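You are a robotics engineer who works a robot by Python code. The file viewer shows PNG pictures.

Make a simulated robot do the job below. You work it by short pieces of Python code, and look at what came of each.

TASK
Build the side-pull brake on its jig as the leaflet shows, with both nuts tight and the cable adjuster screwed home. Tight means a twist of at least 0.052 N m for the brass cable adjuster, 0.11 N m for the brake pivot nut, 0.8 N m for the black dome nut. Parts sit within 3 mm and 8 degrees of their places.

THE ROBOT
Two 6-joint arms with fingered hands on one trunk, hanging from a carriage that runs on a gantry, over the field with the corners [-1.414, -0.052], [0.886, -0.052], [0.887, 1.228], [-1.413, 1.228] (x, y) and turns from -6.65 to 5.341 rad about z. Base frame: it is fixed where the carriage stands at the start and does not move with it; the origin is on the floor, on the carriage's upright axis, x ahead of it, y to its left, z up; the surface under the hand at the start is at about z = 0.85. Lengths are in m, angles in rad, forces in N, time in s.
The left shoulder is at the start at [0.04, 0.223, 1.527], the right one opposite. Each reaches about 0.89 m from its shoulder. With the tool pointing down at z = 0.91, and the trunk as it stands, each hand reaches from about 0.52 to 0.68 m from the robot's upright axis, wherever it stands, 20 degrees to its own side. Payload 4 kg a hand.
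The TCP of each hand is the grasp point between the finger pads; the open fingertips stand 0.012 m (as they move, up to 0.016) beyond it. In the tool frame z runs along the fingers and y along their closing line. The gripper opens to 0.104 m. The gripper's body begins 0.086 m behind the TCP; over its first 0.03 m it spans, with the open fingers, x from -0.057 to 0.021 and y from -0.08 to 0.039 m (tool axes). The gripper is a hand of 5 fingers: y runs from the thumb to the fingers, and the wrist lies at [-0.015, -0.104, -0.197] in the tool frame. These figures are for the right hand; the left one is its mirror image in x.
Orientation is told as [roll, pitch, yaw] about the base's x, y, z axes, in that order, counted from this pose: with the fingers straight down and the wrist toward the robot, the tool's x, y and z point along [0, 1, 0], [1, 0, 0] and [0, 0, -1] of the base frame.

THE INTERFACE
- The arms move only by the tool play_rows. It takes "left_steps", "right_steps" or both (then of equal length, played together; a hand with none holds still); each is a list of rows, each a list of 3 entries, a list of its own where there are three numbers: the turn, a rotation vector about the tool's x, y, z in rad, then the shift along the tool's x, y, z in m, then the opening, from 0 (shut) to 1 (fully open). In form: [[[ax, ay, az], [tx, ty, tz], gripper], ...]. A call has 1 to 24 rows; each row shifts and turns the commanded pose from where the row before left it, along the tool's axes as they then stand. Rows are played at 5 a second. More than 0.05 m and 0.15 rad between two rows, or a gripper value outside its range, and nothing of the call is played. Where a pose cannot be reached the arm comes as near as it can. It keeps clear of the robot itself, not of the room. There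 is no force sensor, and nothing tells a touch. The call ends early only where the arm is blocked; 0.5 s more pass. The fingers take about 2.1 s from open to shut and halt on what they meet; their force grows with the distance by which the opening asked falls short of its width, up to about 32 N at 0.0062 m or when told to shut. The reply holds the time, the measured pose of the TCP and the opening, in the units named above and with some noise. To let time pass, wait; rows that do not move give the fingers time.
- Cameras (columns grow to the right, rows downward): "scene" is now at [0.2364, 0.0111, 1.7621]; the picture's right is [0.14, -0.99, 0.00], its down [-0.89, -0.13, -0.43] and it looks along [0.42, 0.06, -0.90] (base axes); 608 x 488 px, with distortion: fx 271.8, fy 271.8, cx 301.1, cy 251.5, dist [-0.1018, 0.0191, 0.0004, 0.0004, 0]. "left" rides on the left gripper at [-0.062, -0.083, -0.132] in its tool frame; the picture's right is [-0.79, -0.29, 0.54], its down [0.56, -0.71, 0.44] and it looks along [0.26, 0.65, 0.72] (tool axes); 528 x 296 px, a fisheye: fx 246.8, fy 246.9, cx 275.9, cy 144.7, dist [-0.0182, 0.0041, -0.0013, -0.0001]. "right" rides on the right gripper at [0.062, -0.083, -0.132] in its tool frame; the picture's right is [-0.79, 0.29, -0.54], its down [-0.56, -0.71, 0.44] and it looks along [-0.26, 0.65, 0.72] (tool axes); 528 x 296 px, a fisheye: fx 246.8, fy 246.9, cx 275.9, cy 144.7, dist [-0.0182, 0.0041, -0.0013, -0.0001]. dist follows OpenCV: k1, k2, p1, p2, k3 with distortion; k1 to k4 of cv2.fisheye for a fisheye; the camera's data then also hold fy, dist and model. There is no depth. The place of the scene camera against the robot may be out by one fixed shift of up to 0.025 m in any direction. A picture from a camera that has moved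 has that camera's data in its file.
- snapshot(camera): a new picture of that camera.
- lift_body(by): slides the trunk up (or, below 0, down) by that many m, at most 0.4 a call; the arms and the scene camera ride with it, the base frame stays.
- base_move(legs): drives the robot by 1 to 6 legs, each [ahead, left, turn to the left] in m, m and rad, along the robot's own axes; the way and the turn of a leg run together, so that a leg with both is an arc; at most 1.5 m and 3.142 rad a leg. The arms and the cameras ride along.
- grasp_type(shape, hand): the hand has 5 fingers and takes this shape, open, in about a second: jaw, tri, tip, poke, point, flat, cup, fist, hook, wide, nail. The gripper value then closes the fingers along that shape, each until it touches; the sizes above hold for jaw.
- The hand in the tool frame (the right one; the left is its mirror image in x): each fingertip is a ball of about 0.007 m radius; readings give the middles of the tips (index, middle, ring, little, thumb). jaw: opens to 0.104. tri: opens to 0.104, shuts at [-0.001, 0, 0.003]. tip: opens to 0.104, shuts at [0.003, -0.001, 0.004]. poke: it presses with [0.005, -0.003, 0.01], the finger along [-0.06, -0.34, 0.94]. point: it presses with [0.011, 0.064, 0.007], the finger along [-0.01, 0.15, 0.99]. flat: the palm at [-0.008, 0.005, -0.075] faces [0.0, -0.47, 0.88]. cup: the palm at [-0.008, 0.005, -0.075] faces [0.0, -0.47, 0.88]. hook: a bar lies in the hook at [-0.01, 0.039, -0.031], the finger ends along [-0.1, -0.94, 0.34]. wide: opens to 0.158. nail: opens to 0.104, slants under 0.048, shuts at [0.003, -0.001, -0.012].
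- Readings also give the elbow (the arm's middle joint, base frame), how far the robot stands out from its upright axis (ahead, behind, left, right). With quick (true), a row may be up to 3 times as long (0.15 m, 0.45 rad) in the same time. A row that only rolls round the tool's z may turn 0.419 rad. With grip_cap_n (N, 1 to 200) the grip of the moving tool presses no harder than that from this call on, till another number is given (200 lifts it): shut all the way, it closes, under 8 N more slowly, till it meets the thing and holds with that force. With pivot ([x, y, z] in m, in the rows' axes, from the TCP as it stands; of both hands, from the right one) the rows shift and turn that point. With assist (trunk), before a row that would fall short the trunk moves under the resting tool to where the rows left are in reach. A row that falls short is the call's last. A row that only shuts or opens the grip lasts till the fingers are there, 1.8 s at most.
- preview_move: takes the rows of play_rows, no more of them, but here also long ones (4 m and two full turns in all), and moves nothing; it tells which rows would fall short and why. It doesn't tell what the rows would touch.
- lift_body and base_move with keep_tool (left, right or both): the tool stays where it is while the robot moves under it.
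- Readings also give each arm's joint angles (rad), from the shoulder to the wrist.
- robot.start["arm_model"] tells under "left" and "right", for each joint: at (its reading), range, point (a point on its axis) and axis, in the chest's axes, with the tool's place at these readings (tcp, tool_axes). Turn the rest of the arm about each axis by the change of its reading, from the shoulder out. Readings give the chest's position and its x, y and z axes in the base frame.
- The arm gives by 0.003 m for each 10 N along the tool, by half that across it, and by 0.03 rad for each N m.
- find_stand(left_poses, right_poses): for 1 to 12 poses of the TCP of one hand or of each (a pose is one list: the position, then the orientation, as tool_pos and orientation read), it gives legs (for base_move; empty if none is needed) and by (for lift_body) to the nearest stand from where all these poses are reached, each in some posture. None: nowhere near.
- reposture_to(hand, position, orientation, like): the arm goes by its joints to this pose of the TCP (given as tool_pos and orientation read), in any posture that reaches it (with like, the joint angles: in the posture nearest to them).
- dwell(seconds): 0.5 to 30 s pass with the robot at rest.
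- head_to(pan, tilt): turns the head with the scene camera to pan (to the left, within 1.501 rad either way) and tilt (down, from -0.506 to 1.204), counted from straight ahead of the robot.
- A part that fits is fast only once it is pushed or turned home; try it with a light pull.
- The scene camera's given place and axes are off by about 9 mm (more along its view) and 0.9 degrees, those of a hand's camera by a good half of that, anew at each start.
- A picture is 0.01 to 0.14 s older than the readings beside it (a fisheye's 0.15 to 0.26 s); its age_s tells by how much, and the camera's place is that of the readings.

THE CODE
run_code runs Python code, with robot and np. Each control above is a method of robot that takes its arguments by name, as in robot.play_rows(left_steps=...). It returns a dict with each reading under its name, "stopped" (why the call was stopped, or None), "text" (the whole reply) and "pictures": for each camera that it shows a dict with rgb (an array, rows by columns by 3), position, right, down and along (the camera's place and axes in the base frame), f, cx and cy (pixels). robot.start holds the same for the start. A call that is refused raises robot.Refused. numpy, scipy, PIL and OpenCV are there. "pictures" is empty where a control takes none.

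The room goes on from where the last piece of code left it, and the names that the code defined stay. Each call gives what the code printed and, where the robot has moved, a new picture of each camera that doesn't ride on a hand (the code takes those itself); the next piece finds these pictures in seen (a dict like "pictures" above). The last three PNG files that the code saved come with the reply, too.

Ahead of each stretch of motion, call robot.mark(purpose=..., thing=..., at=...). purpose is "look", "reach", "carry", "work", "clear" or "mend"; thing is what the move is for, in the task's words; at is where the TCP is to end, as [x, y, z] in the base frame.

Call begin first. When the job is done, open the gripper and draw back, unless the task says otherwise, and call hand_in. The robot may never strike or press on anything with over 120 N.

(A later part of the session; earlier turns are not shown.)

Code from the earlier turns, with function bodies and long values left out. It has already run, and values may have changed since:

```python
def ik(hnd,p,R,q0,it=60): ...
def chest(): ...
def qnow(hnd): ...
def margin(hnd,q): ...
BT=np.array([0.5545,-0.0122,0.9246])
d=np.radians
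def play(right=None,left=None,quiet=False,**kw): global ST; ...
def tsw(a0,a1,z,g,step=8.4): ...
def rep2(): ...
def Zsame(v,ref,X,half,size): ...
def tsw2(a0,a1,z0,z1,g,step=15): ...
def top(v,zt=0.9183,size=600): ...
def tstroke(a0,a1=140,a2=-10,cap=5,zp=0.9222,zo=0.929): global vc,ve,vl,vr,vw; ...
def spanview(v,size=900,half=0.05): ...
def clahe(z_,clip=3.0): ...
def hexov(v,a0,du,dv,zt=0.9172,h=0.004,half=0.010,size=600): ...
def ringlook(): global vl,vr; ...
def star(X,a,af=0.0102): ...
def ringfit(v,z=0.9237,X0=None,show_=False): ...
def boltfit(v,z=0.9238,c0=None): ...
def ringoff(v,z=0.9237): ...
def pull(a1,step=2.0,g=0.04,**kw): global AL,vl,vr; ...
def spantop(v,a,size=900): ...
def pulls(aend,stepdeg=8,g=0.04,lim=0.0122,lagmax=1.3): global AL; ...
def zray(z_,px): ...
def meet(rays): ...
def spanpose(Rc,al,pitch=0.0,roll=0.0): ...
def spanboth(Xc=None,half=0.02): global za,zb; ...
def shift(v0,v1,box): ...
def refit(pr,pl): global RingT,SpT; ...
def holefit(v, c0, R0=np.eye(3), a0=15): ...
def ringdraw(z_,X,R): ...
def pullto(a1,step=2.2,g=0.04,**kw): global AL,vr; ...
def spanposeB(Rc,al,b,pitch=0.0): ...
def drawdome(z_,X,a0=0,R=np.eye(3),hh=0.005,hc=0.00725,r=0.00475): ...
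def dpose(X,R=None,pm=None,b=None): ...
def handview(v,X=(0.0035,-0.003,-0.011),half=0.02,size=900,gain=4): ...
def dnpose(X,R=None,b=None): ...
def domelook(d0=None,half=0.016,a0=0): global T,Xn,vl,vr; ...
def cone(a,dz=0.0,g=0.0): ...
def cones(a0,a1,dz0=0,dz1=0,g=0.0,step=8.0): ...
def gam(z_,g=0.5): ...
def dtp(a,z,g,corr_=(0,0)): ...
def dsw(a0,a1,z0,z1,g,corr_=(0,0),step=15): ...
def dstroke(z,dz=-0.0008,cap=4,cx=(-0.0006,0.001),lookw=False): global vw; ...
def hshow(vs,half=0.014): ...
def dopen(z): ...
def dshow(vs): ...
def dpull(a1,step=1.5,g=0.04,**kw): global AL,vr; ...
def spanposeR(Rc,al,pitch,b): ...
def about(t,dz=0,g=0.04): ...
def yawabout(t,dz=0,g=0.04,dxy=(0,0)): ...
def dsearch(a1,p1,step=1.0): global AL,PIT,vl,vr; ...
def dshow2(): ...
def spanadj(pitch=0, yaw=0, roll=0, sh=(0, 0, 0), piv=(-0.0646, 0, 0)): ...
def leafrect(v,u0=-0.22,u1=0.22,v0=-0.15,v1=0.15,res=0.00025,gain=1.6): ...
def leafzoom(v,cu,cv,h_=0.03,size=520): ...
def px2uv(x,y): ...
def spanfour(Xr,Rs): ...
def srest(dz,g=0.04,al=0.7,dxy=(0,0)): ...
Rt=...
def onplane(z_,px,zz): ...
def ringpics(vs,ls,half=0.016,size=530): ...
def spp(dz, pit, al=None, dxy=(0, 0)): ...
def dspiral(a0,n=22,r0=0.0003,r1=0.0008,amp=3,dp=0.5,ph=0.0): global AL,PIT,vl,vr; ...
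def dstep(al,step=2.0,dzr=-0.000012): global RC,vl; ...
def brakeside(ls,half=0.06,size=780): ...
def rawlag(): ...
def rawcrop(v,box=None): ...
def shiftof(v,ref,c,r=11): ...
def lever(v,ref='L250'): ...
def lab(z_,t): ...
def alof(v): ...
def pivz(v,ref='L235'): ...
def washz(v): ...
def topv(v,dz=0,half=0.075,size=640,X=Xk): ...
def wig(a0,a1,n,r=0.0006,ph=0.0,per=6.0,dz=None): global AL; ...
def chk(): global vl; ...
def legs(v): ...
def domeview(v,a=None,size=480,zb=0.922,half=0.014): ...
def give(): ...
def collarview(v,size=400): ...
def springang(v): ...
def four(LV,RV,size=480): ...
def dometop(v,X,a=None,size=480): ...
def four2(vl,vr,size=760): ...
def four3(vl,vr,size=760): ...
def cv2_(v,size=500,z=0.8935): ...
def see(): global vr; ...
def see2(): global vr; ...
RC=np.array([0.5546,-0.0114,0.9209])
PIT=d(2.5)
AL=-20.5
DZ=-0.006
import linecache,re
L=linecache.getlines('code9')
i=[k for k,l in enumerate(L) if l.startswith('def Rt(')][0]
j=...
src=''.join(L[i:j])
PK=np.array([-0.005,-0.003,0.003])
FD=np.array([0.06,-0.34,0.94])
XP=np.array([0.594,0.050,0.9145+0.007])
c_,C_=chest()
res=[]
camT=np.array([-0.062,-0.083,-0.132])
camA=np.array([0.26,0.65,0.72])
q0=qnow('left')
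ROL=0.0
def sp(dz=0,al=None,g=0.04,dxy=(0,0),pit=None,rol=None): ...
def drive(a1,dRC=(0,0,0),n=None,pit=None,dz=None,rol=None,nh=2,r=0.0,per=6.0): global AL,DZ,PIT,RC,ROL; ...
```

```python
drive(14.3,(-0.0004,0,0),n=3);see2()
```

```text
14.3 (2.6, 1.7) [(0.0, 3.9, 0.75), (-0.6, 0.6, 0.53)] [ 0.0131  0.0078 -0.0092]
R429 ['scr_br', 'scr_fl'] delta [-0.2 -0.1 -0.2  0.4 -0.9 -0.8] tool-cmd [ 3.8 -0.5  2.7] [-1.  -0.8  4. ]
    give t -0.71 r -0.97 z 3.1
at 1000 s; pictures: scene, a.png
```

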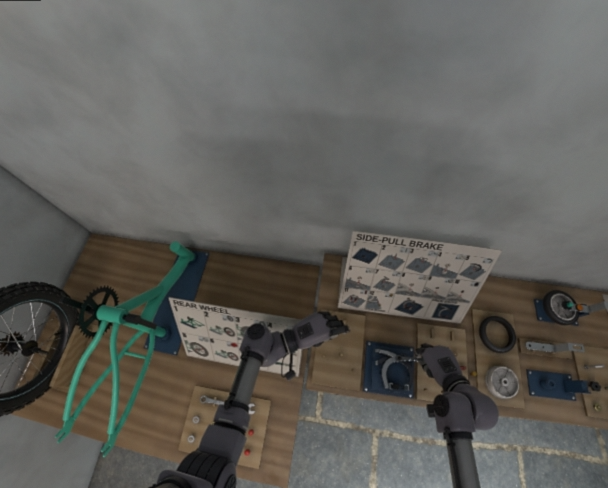

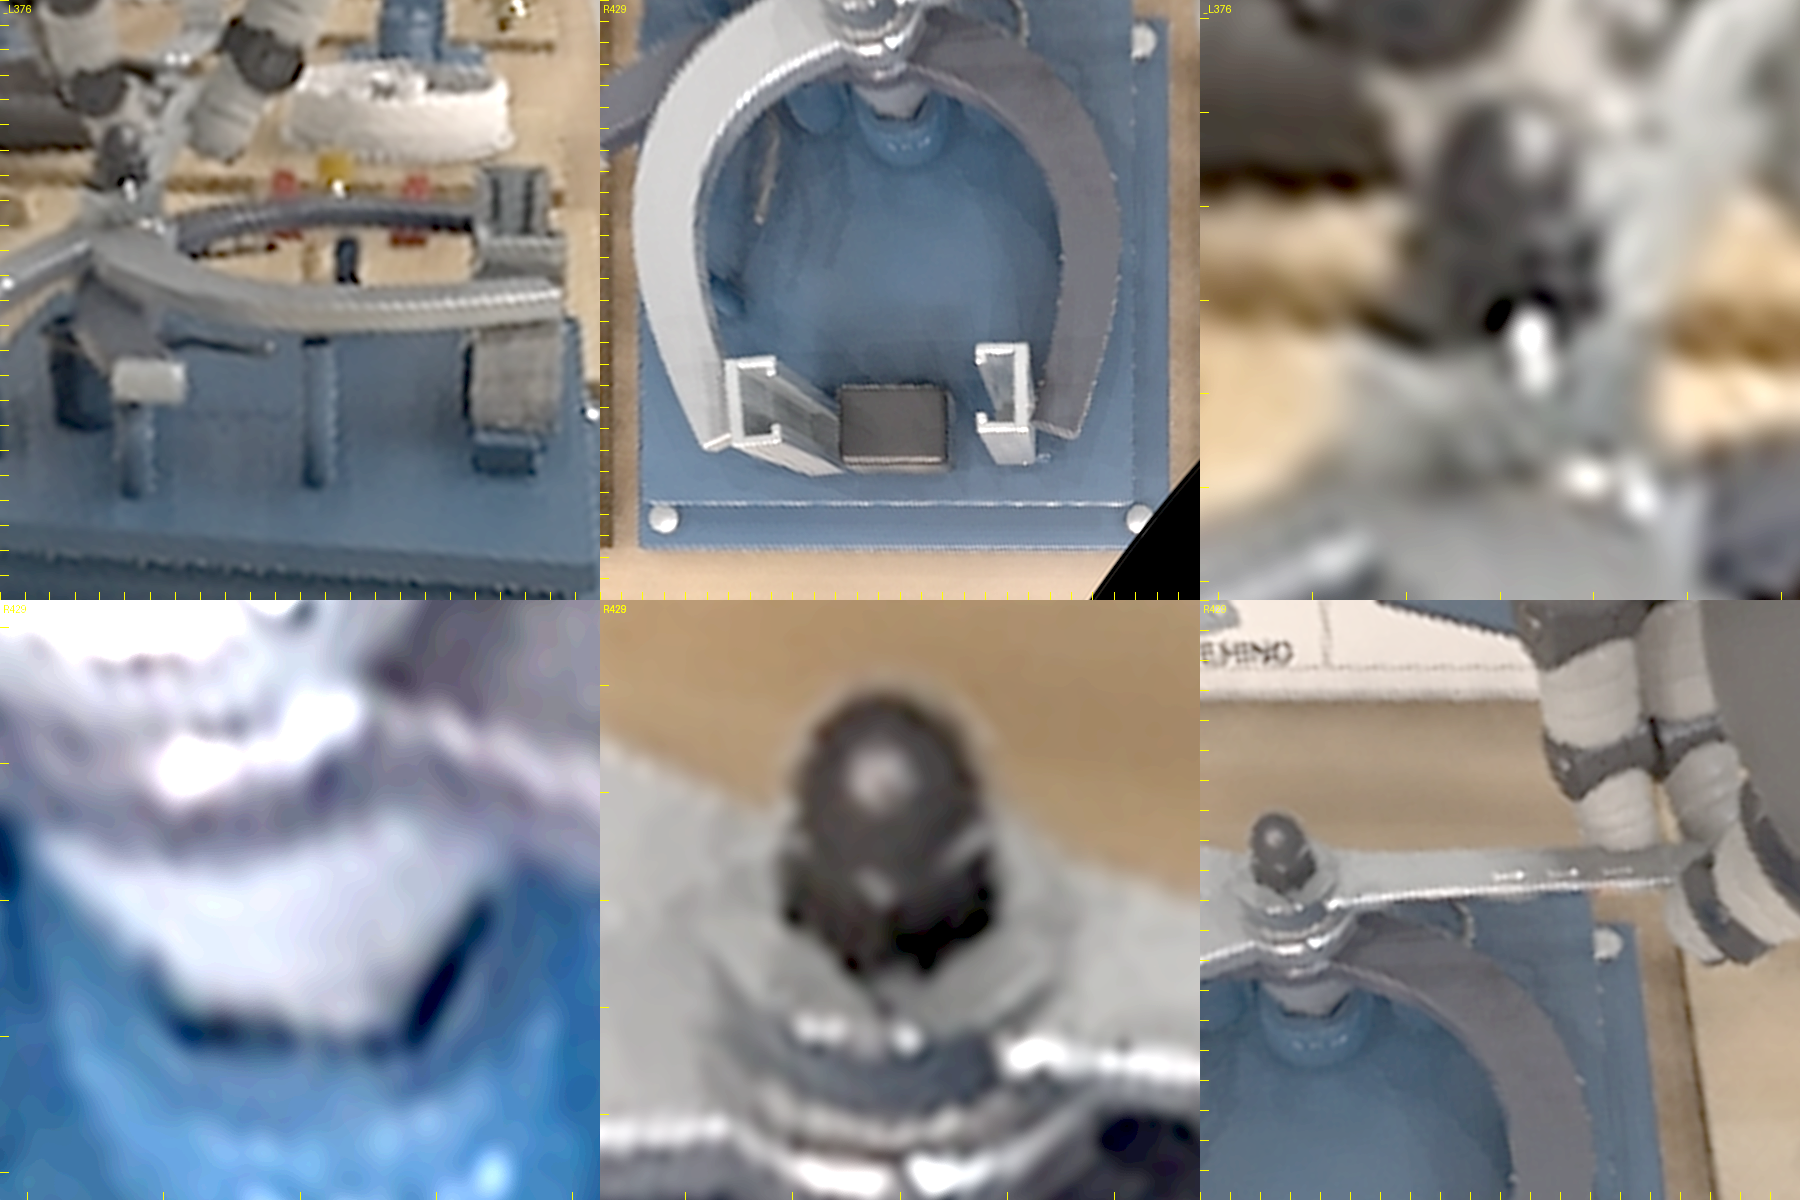

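```python
def recentre(al0,al1,tw0,tw1,C0=np.array([0.5544,-0.0122])):
    # change of RC for a twist offset tw (m) along the tangent
    t=lambda a:np.array([-np.sin(d(a)),np.cos(d(a))])
    return np.r_[t(al1)*tw1-t(al0)*tw0,0]
print(RC,recentre(14.3,26,0.011,0.0105))
drive(26,recentre(14.3,26,0.011,0.0105),n=5);see2()
```

```text
[ 0.5534 -0.0014  0.9209] [-0.0019 -0.0012  0.    ]
26 (3.2, 1.8) [(1.7, 4.4, 0.75), (0.8, -2.1, 0.56)] [ 0.0124  0.0078 -0.0095]
R430 ['scr_br', 'scr_fl', 'scr_fr'] delta [ 0.1 -0.2 -0.8  0.1 -0.3 -0.4] tool-cmd [ 3.9 -0.2  3.3] [-5.3 -0.2 -0.6]
    give t -0.60 r -0.74 z 3.5
at 1001 s; pictures: scene, a.png
```

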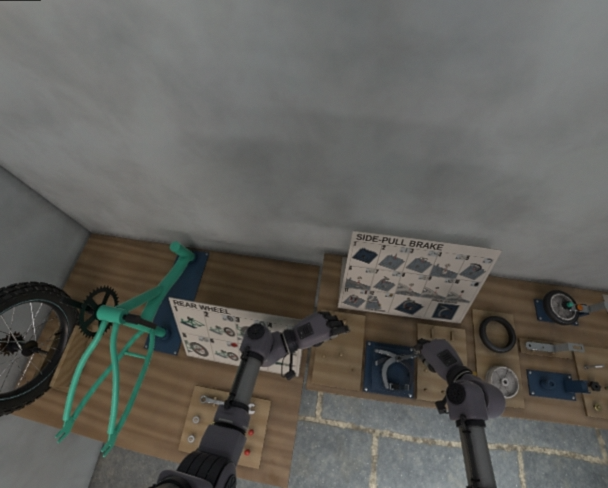

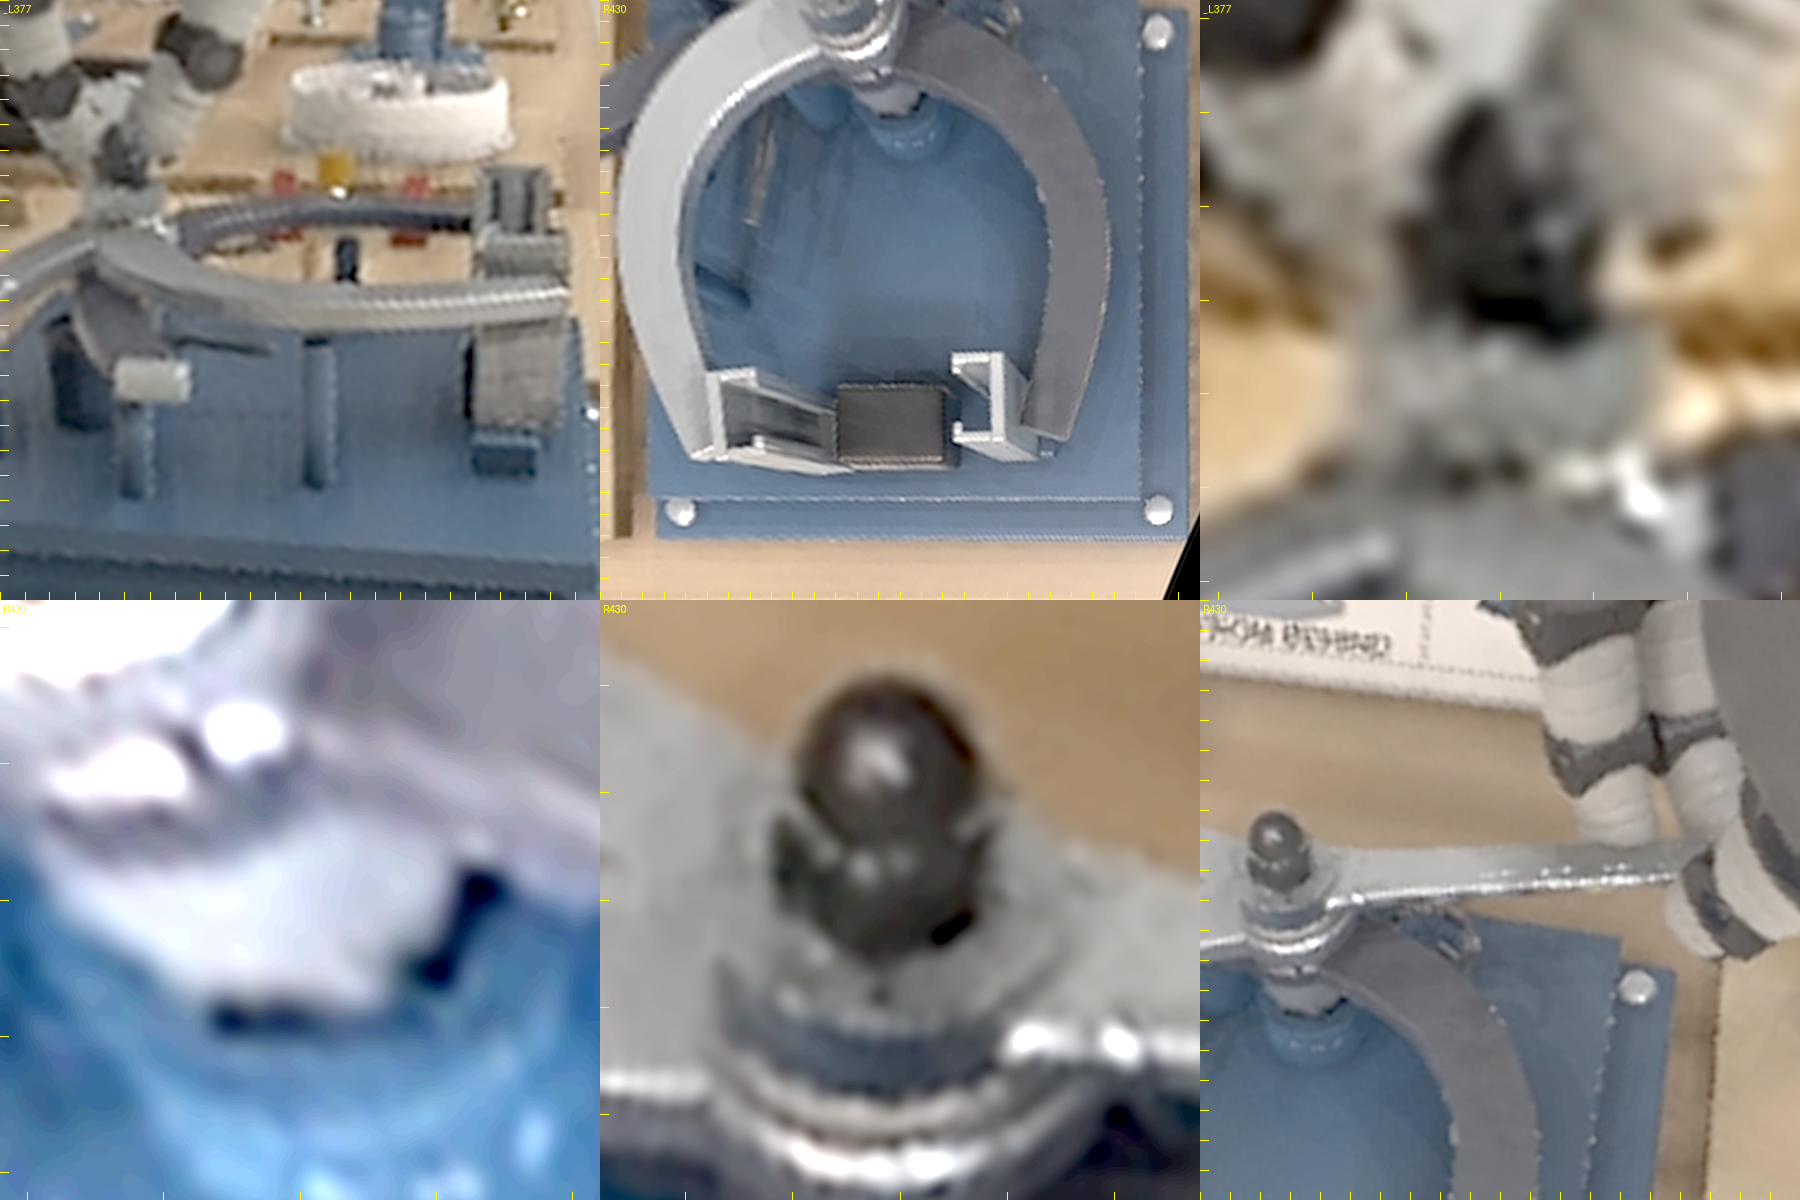

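```python
drive(45,recentre(26,45,0.0105,0.009),n=7,rol=-2);see2()
```

```text
45 (3.3, 1.7) [(1.3, 4.3, 0.73), (0.9, -0.1, 0.69)] [ 0.0124  0.0081 -0.0095]
R431 ['scr_br', 'scr_fr'] delta [-0.2  0.1  0.1 -0.2 -0.4 -0. ] tool-cmd [3.4 0.2 3.4] [-4.  -4.7 -0.2]
    give t -1.19 r -0.74 z 3.4
at 1003 s; pictures: scene, a.png
```

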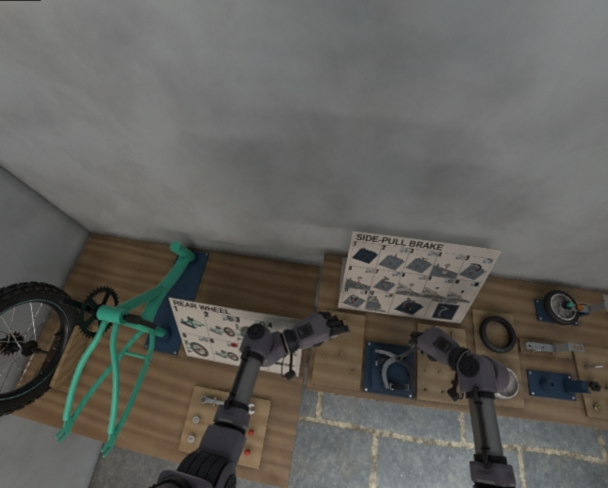

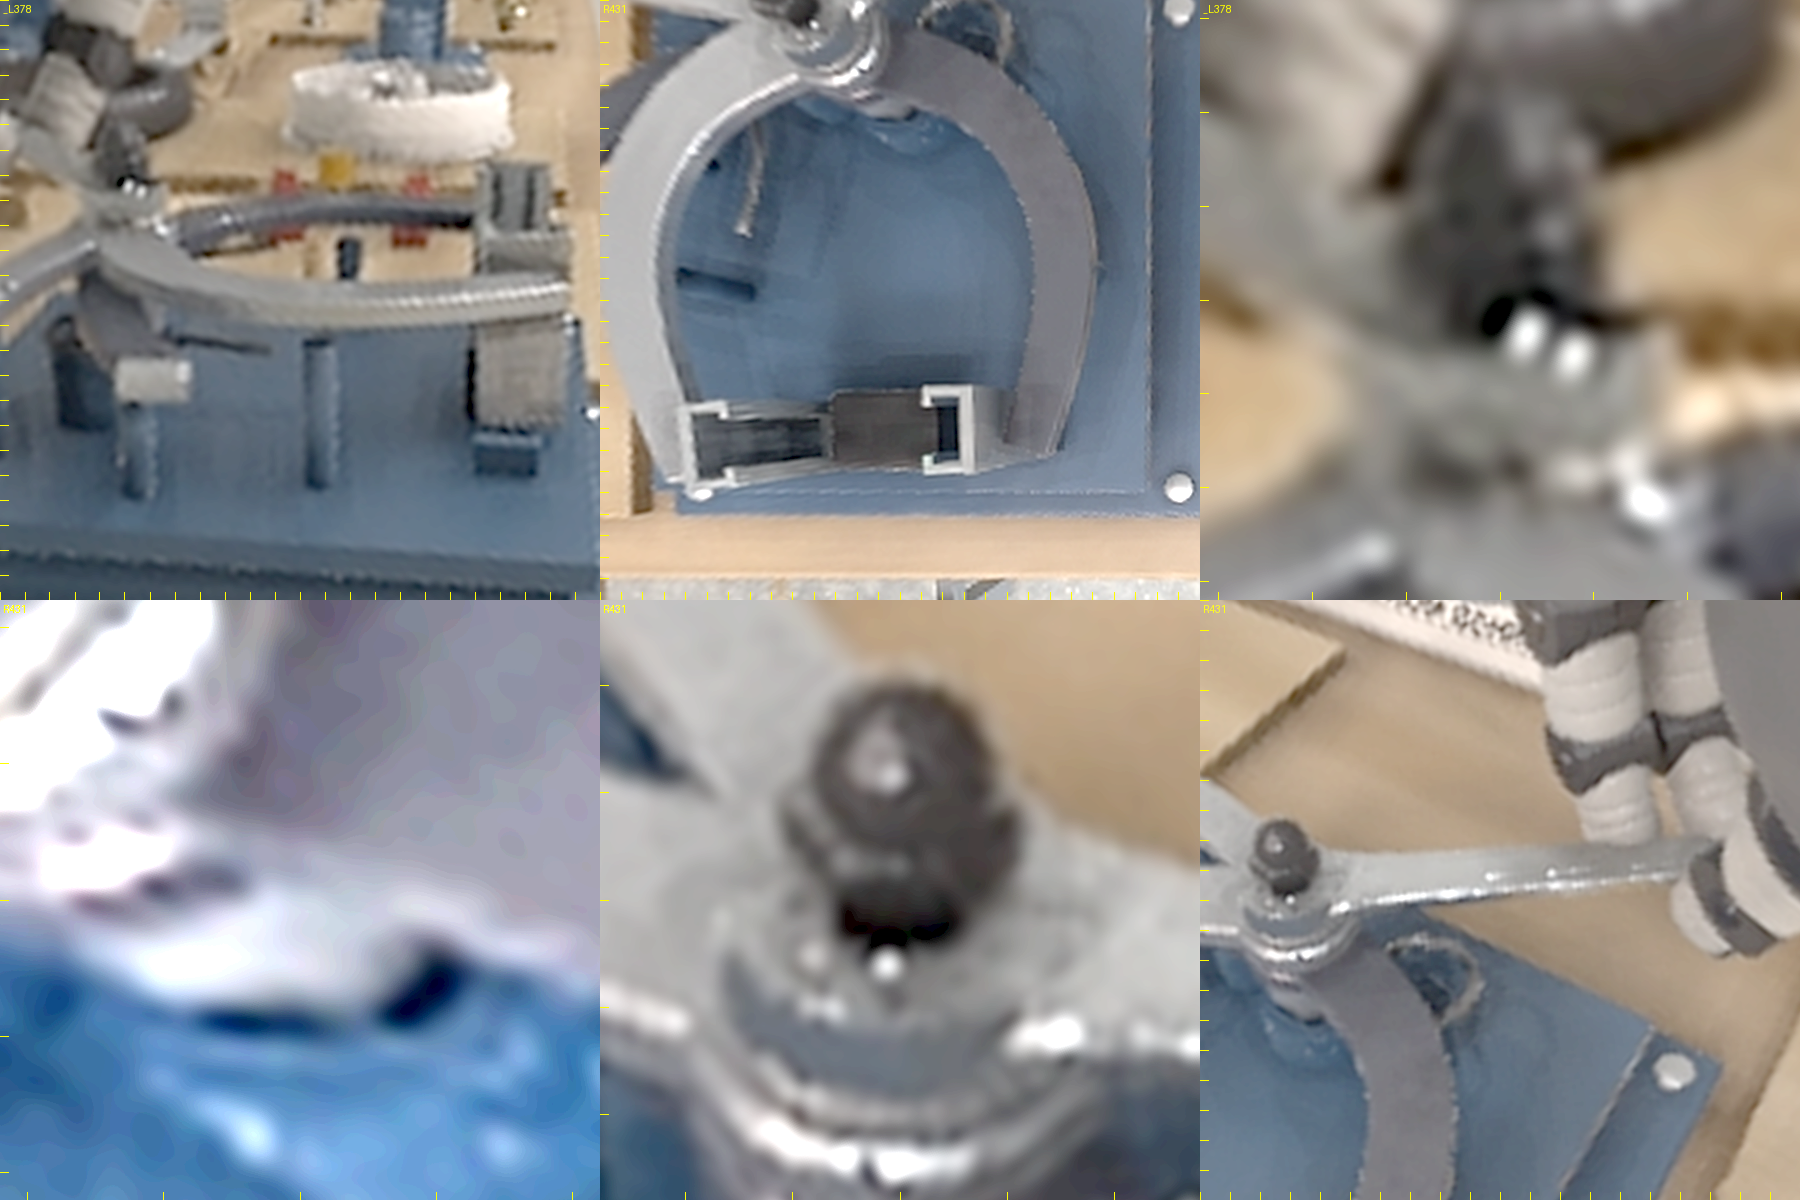

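```python
drive(62,recentre(45,62,0.009,0.007)+[0.0002,0.0004,0],n=7,rol=0);see2()
```

```text
62 (3.4, 1.4) [(2.1, 4.4, 0.74), (0.8, -0.5, 0.68)] [ 0.0119  0.0081 -0.01  ]
R432 ['scr_br', 'scr_fr'] delta [ 0.1 -0.4  0.2  1.1  0.1 -0.3] tool-cmd [2.8 0.  3.8] [-6.  -3.8 -2.5]
    give t -2.14 r -1.67 z 4.0
at 1006 s; pictures: scene, a.png
```

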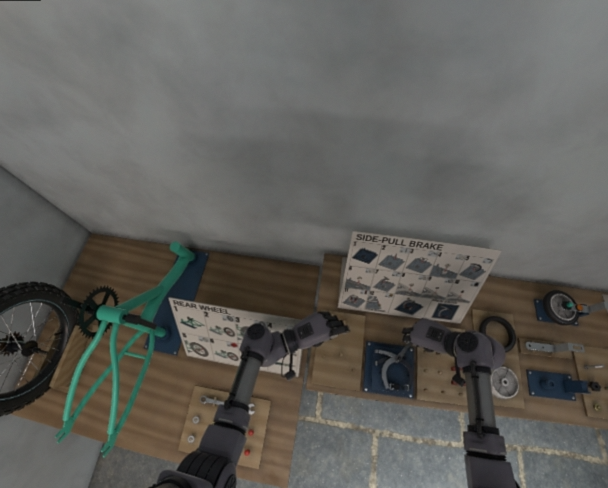

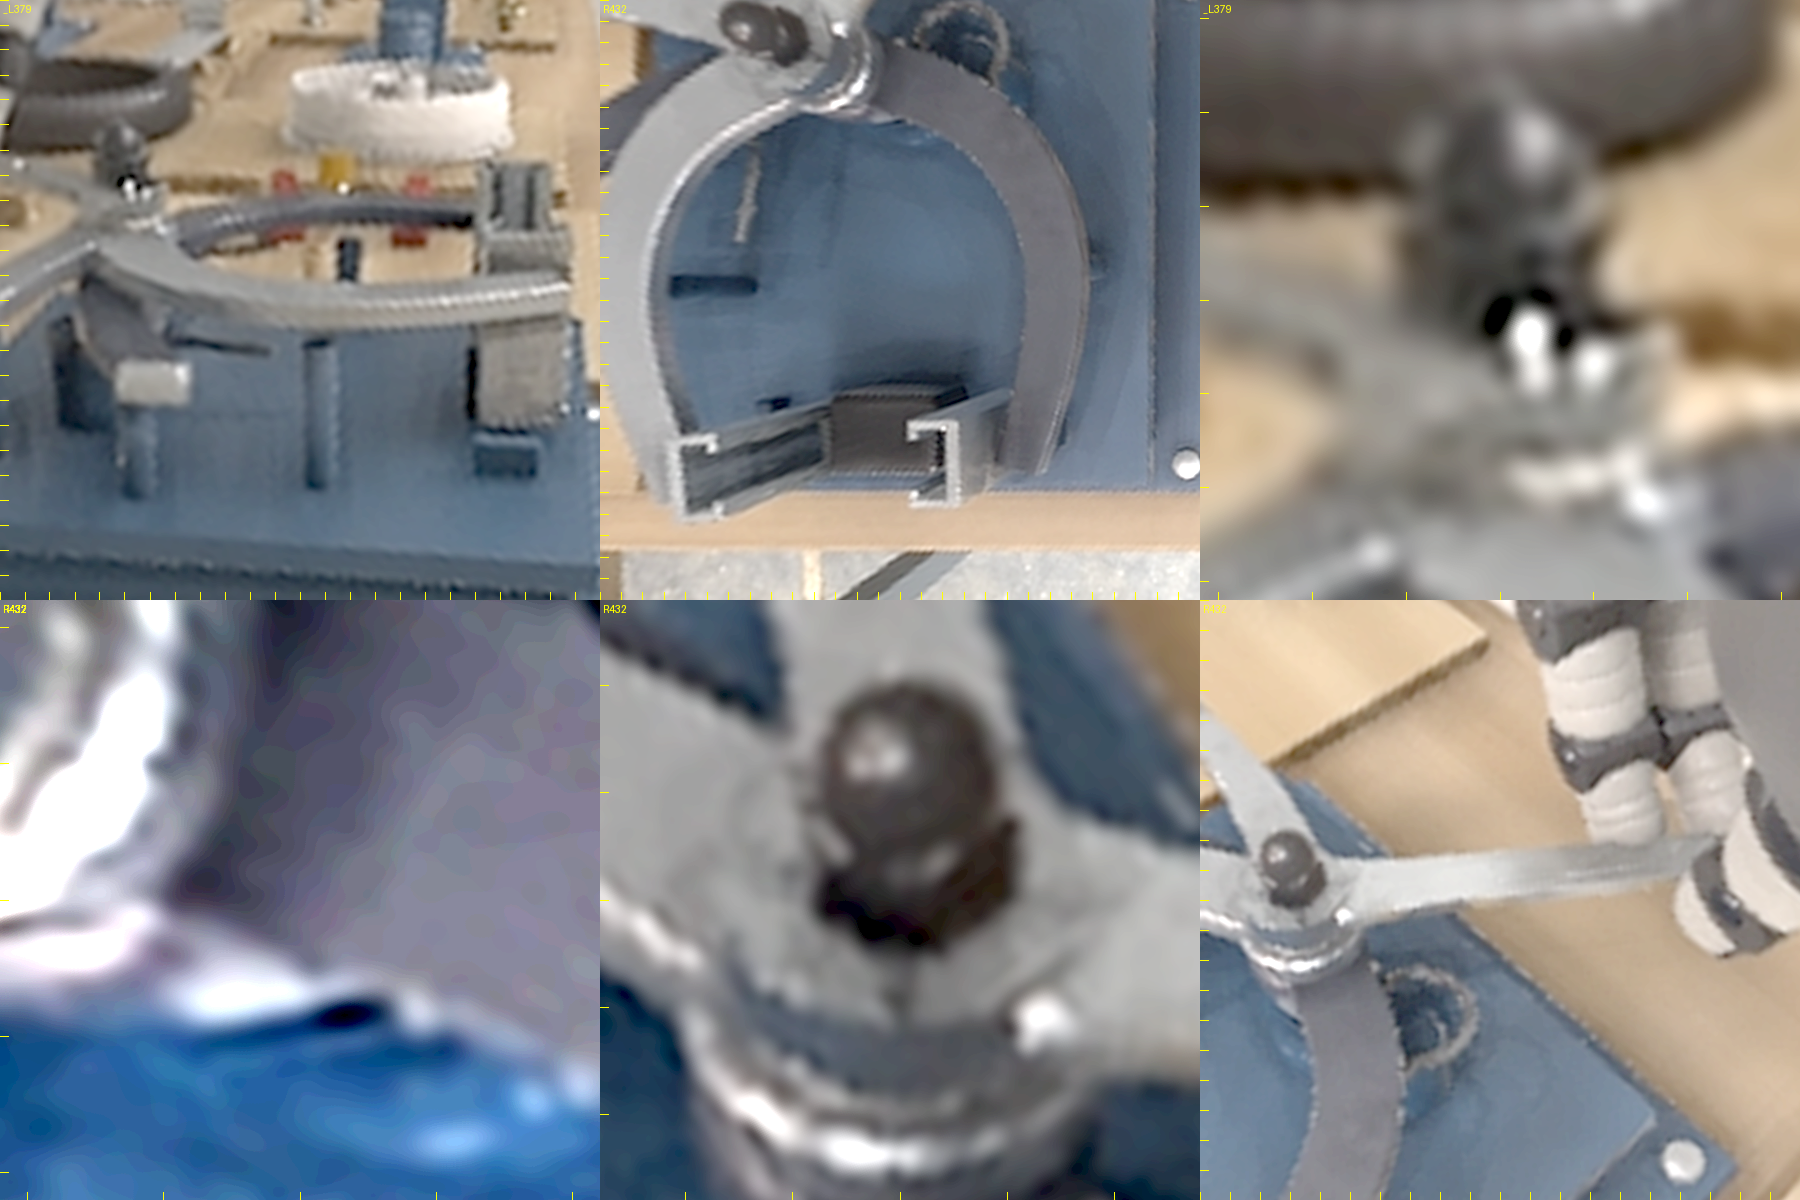

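```python
print(RC)
drive(48,np.array([0.5547,-0.0112,RC[2]])-RC,n=6,dz=-0.0066,pit=2);see2()
```

```text
[ 0.5501 -0.0084  0.9209]
48 (1.3, 0.6) [(1.6, 2.6, 0.83), (0.4, 1.3, 0.76)] [ 0.0109  0.0095 -0.0094]
R433 ['scr_br', 'scr_fr'] delta [ 0.2  0.2 -0.6 -0.4  0.2 -0.7] tool-cmd [3.4 0.4 3.9] [-4.1 -2.2  6.1]
    give t -1.02 r -0.79 z 4.2
at 1007 s; pictures: scene, a.png
```

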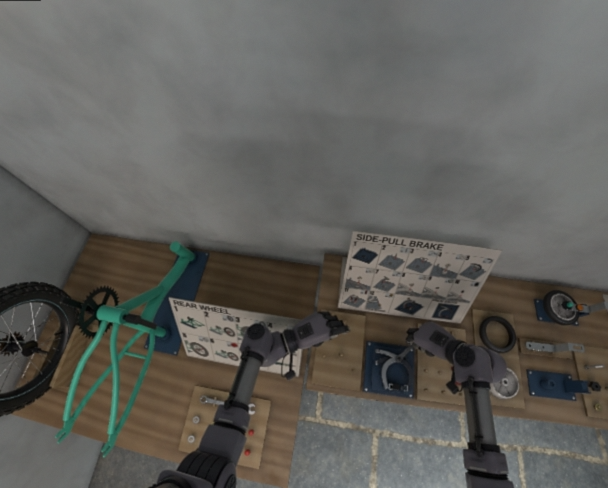

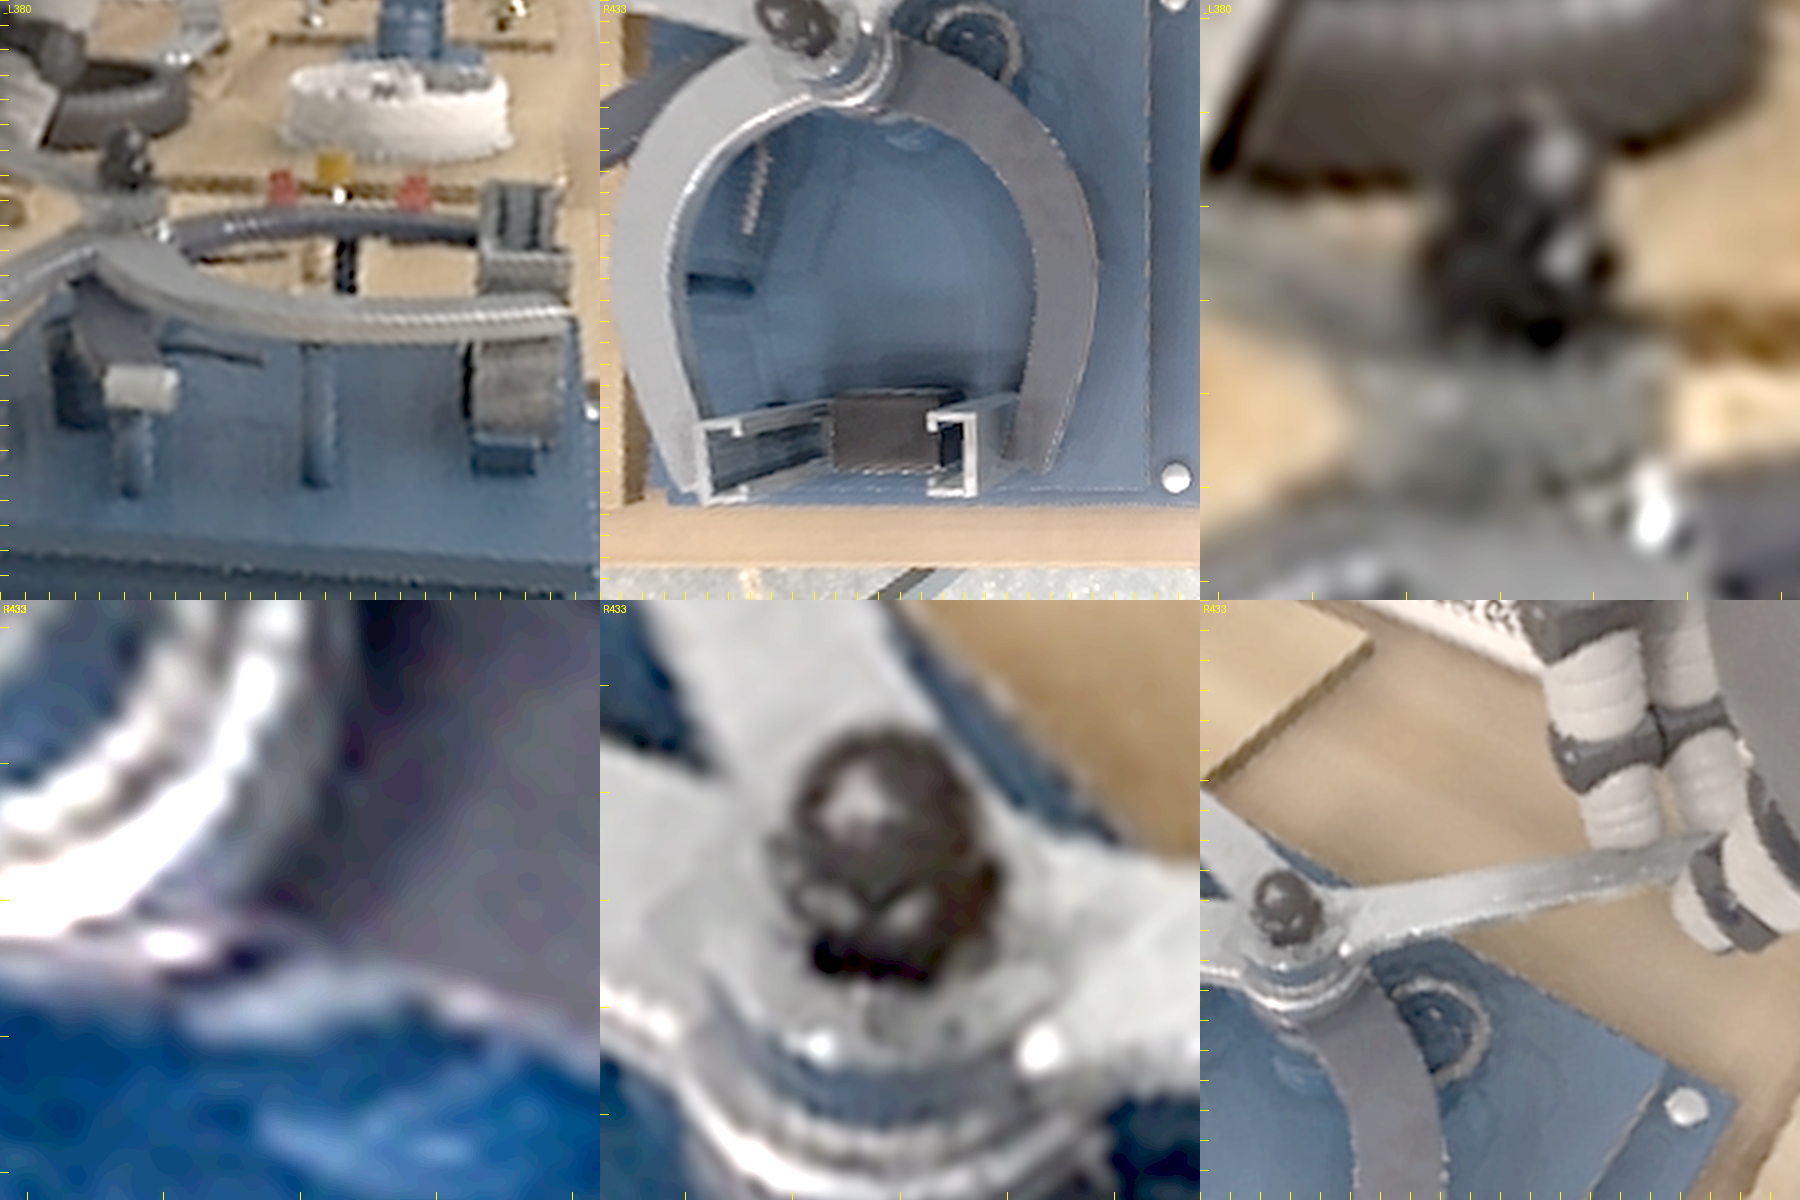

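```python
robot.mark(purpose='mend',thing='brake on its jig',at=list(sp(-0.004,48)[0]))
poses=[sp(DZ+(-0.0045-DZ)*(i+1)/6,48+2.0*(-1)**i,pit=d(2-2*(i+1)/6)) for i in range(6)]
PIT=0.0;DZ=-0.0045;AL=48
play(right=poses+[sp(DZ,48)]*3,quiet=True);see2()
```

```text
48 (2.5, 0.8) [(3.0, 2.6, 0.81), (1.2, 1.2, 0.75)] [ 0.0109  0.0095 -0.0094]
R434 ['scr_br', 'scr_fr'] delta [-0.1 -0.1 -0.3  0.3 -0.4 -0.8] tool-cmd [4.1 0.1 3.9] [-3.2 -3.8  1. ]
    give t -0.80 r -0.45 z 4.3
at 1009 s; pictures: scene, a.png
```

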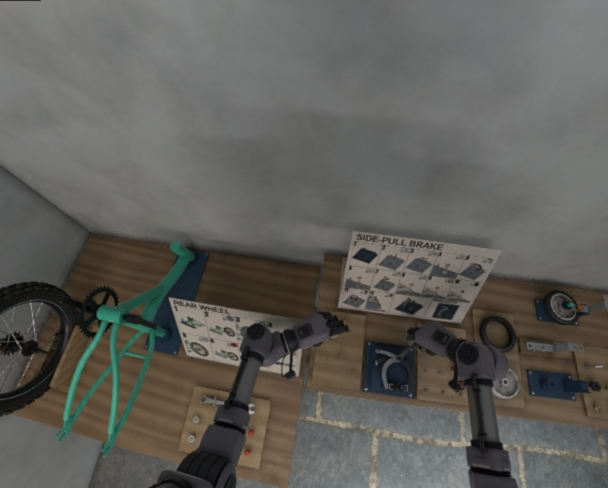

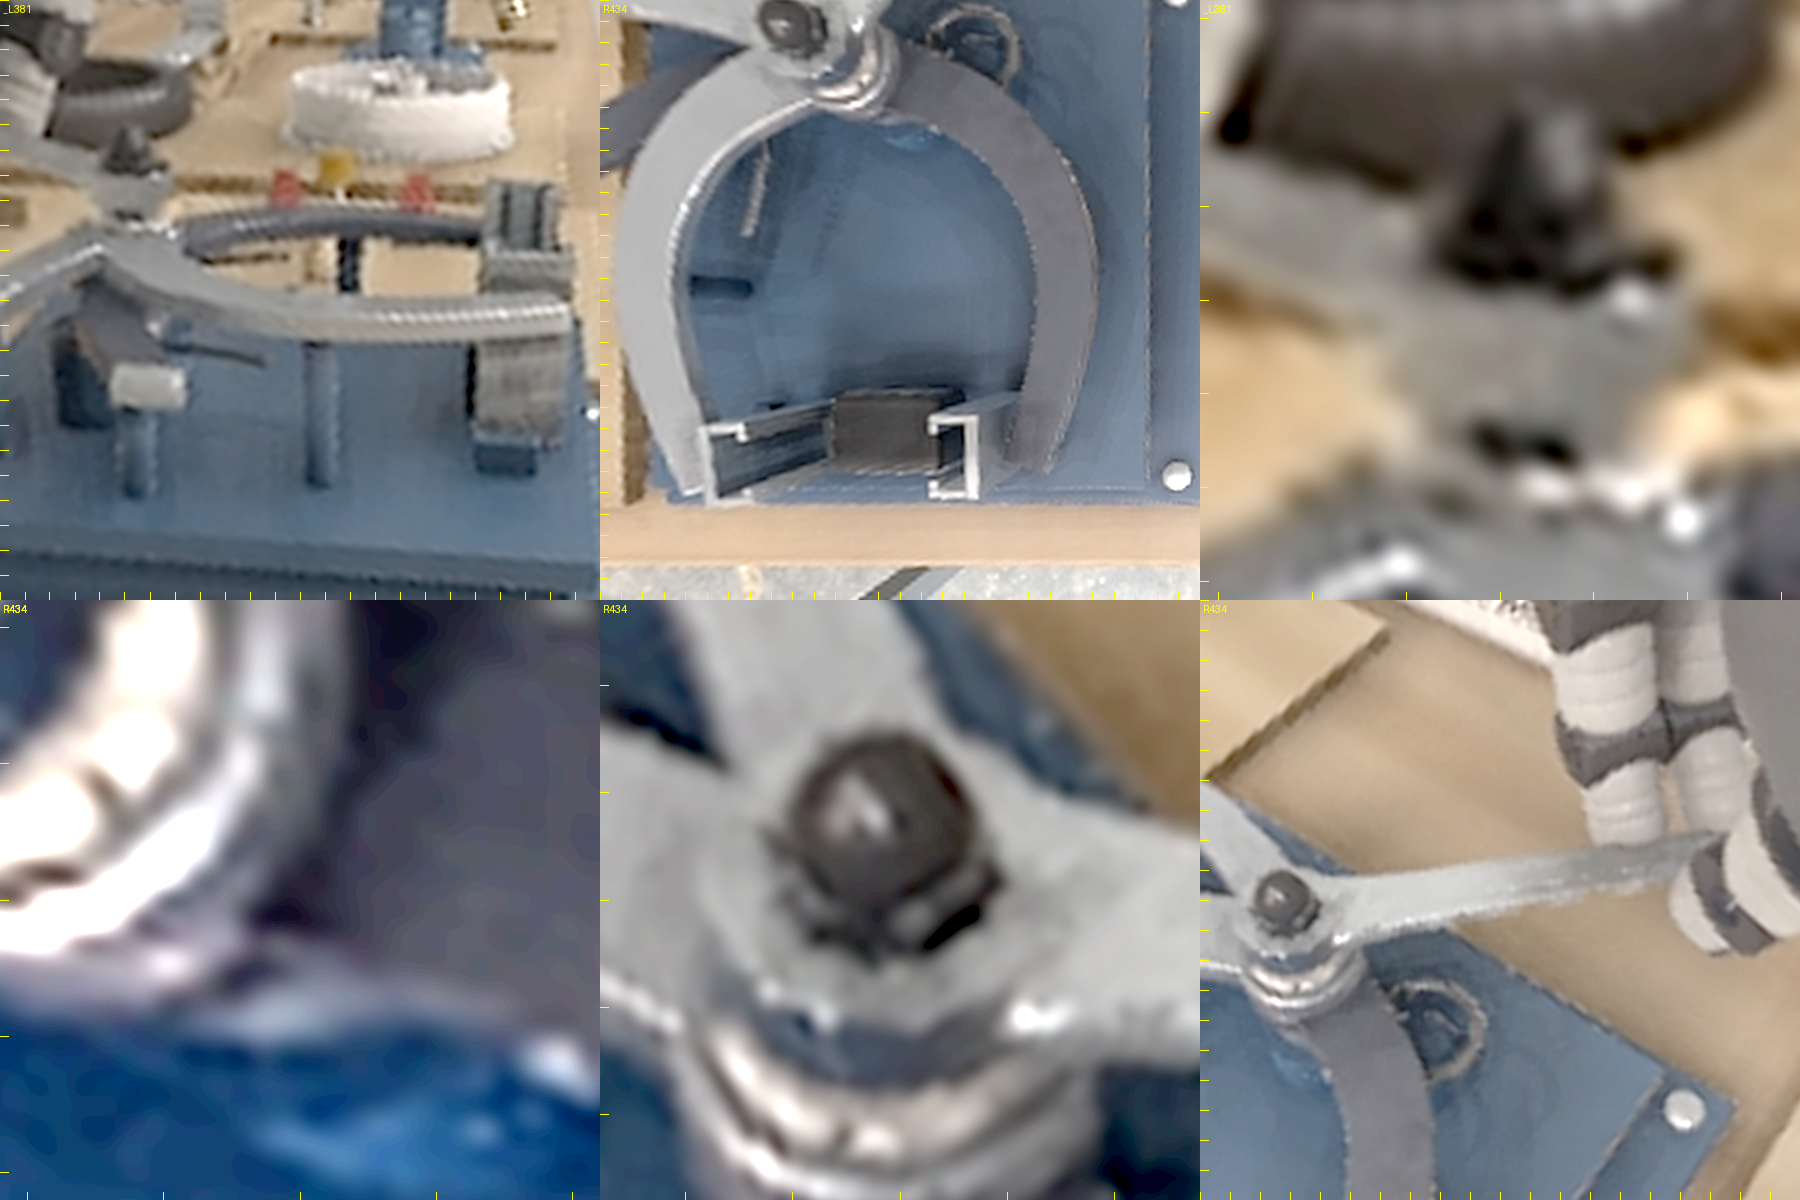

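```python
drive(63,recentre(48,63,0.0,0.004),n=6,pit=0.5);see2()
```

```text
63 (2.7, 0.5) [(-0.8, 4.3, 0.59), (-1.5, 2.0, 0.58)] [ 0.0109  0.0072 -0.0098]
R435 ['scr_br', 'scr_fr'] delta [ 0.3 -0.4 -0.3  1.   0.4 -0.8] tool-cmd [2.1 0.2 4.6] [-2.5 -0.2  5.9]
    give t -2.71 r -1.85 z 5.0
at 1011 s; pictures: scene, a.png
```

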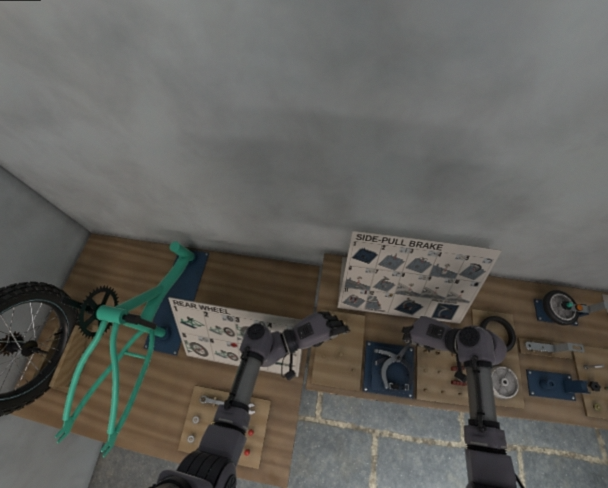

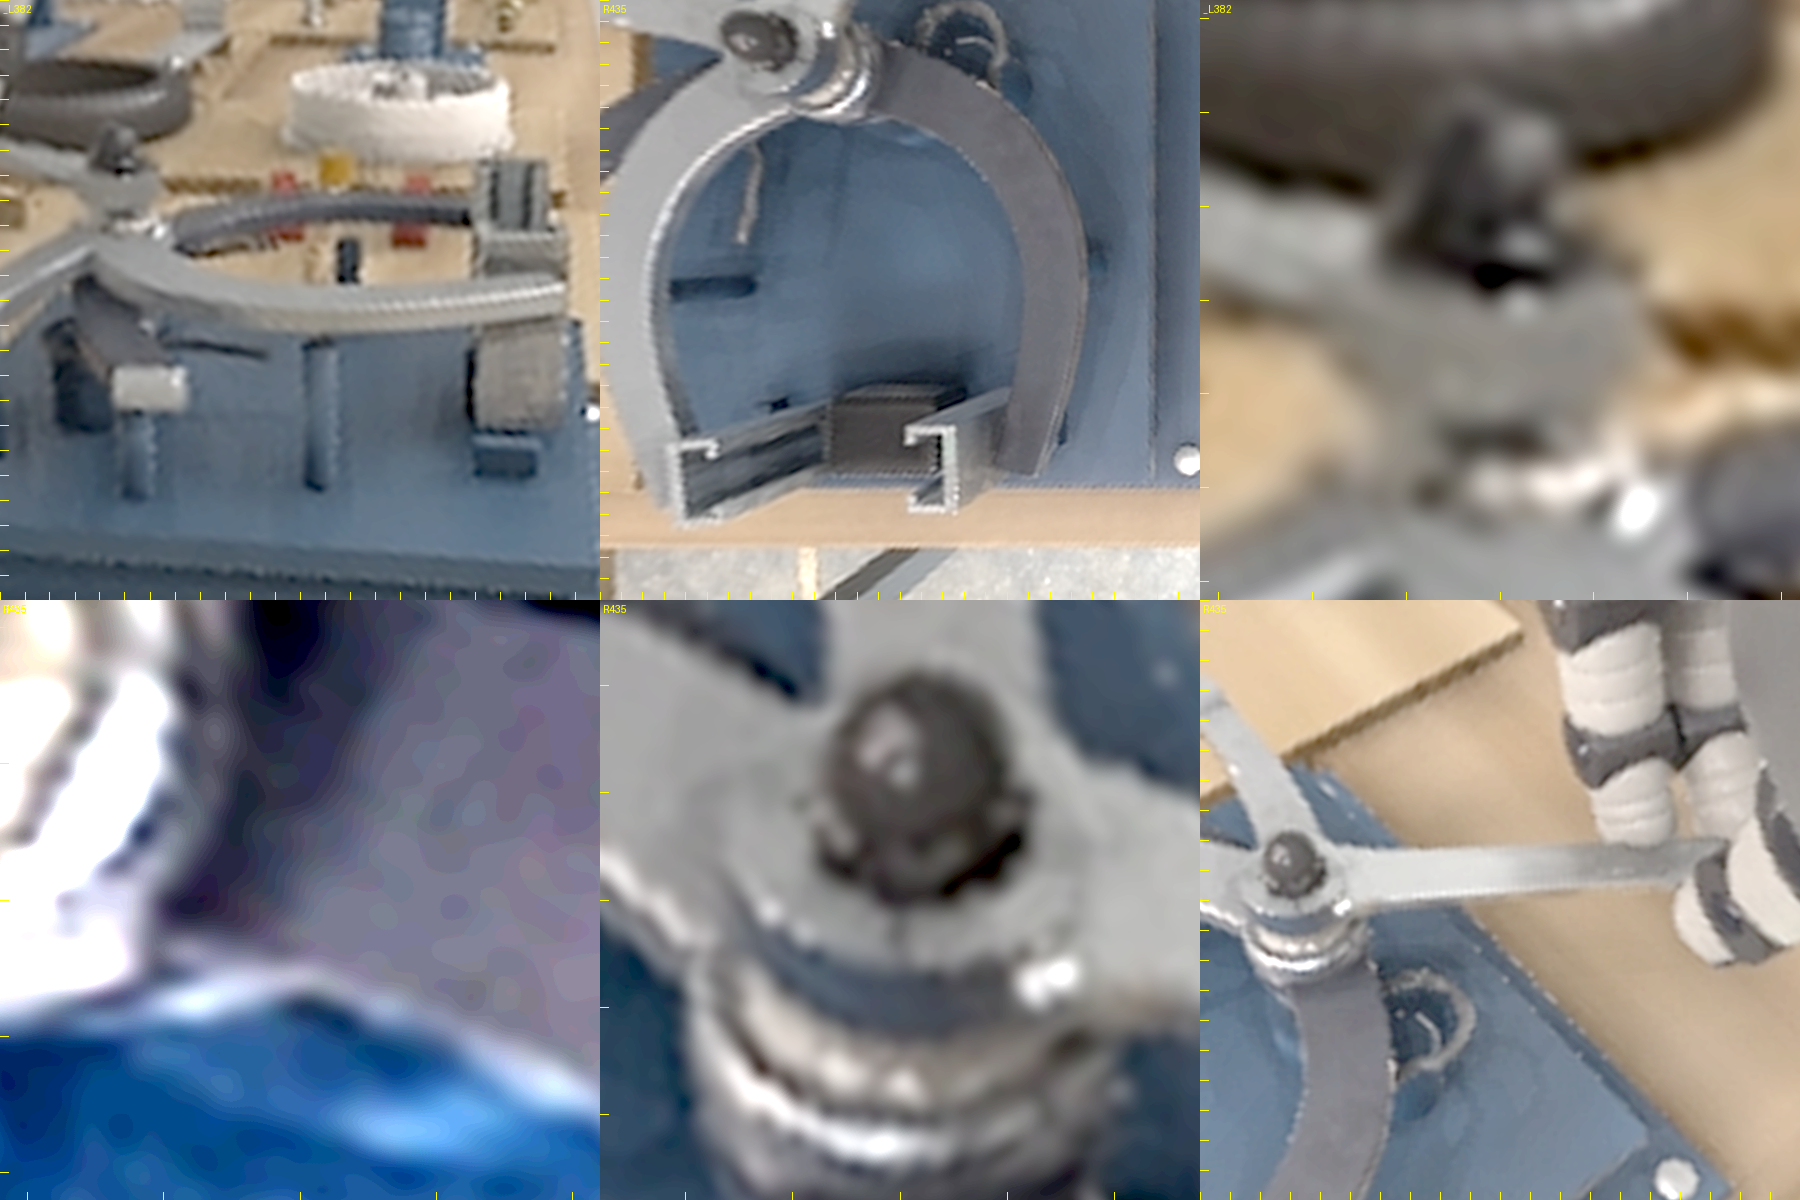

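```python
uu=lambda a:np.array([np.cos(d(a)),np.sin(d(a)),0])
drive(68,recentre(63,68,0.004,0.008)+uu(66)*0.002,n=4);see2()
```

```text
68 (2.7, 0.2) [(-0.2, 4.5, 0.5), (-1.9, 2.0, 0.5)] [ 0.0118  0.0072 -0.0098]
R436 ['scr_br', 'scr_fr'] delta [ 0.6  0.3 -0.1 -0.6  1.1 -0.7] tool-cmd [ 2.2 -1.2  4.9] [-4.   3.9  3.5]
    give t -1.34 r -2.97 z 5.3
at 1012 s; pictures: scene, a.png
```

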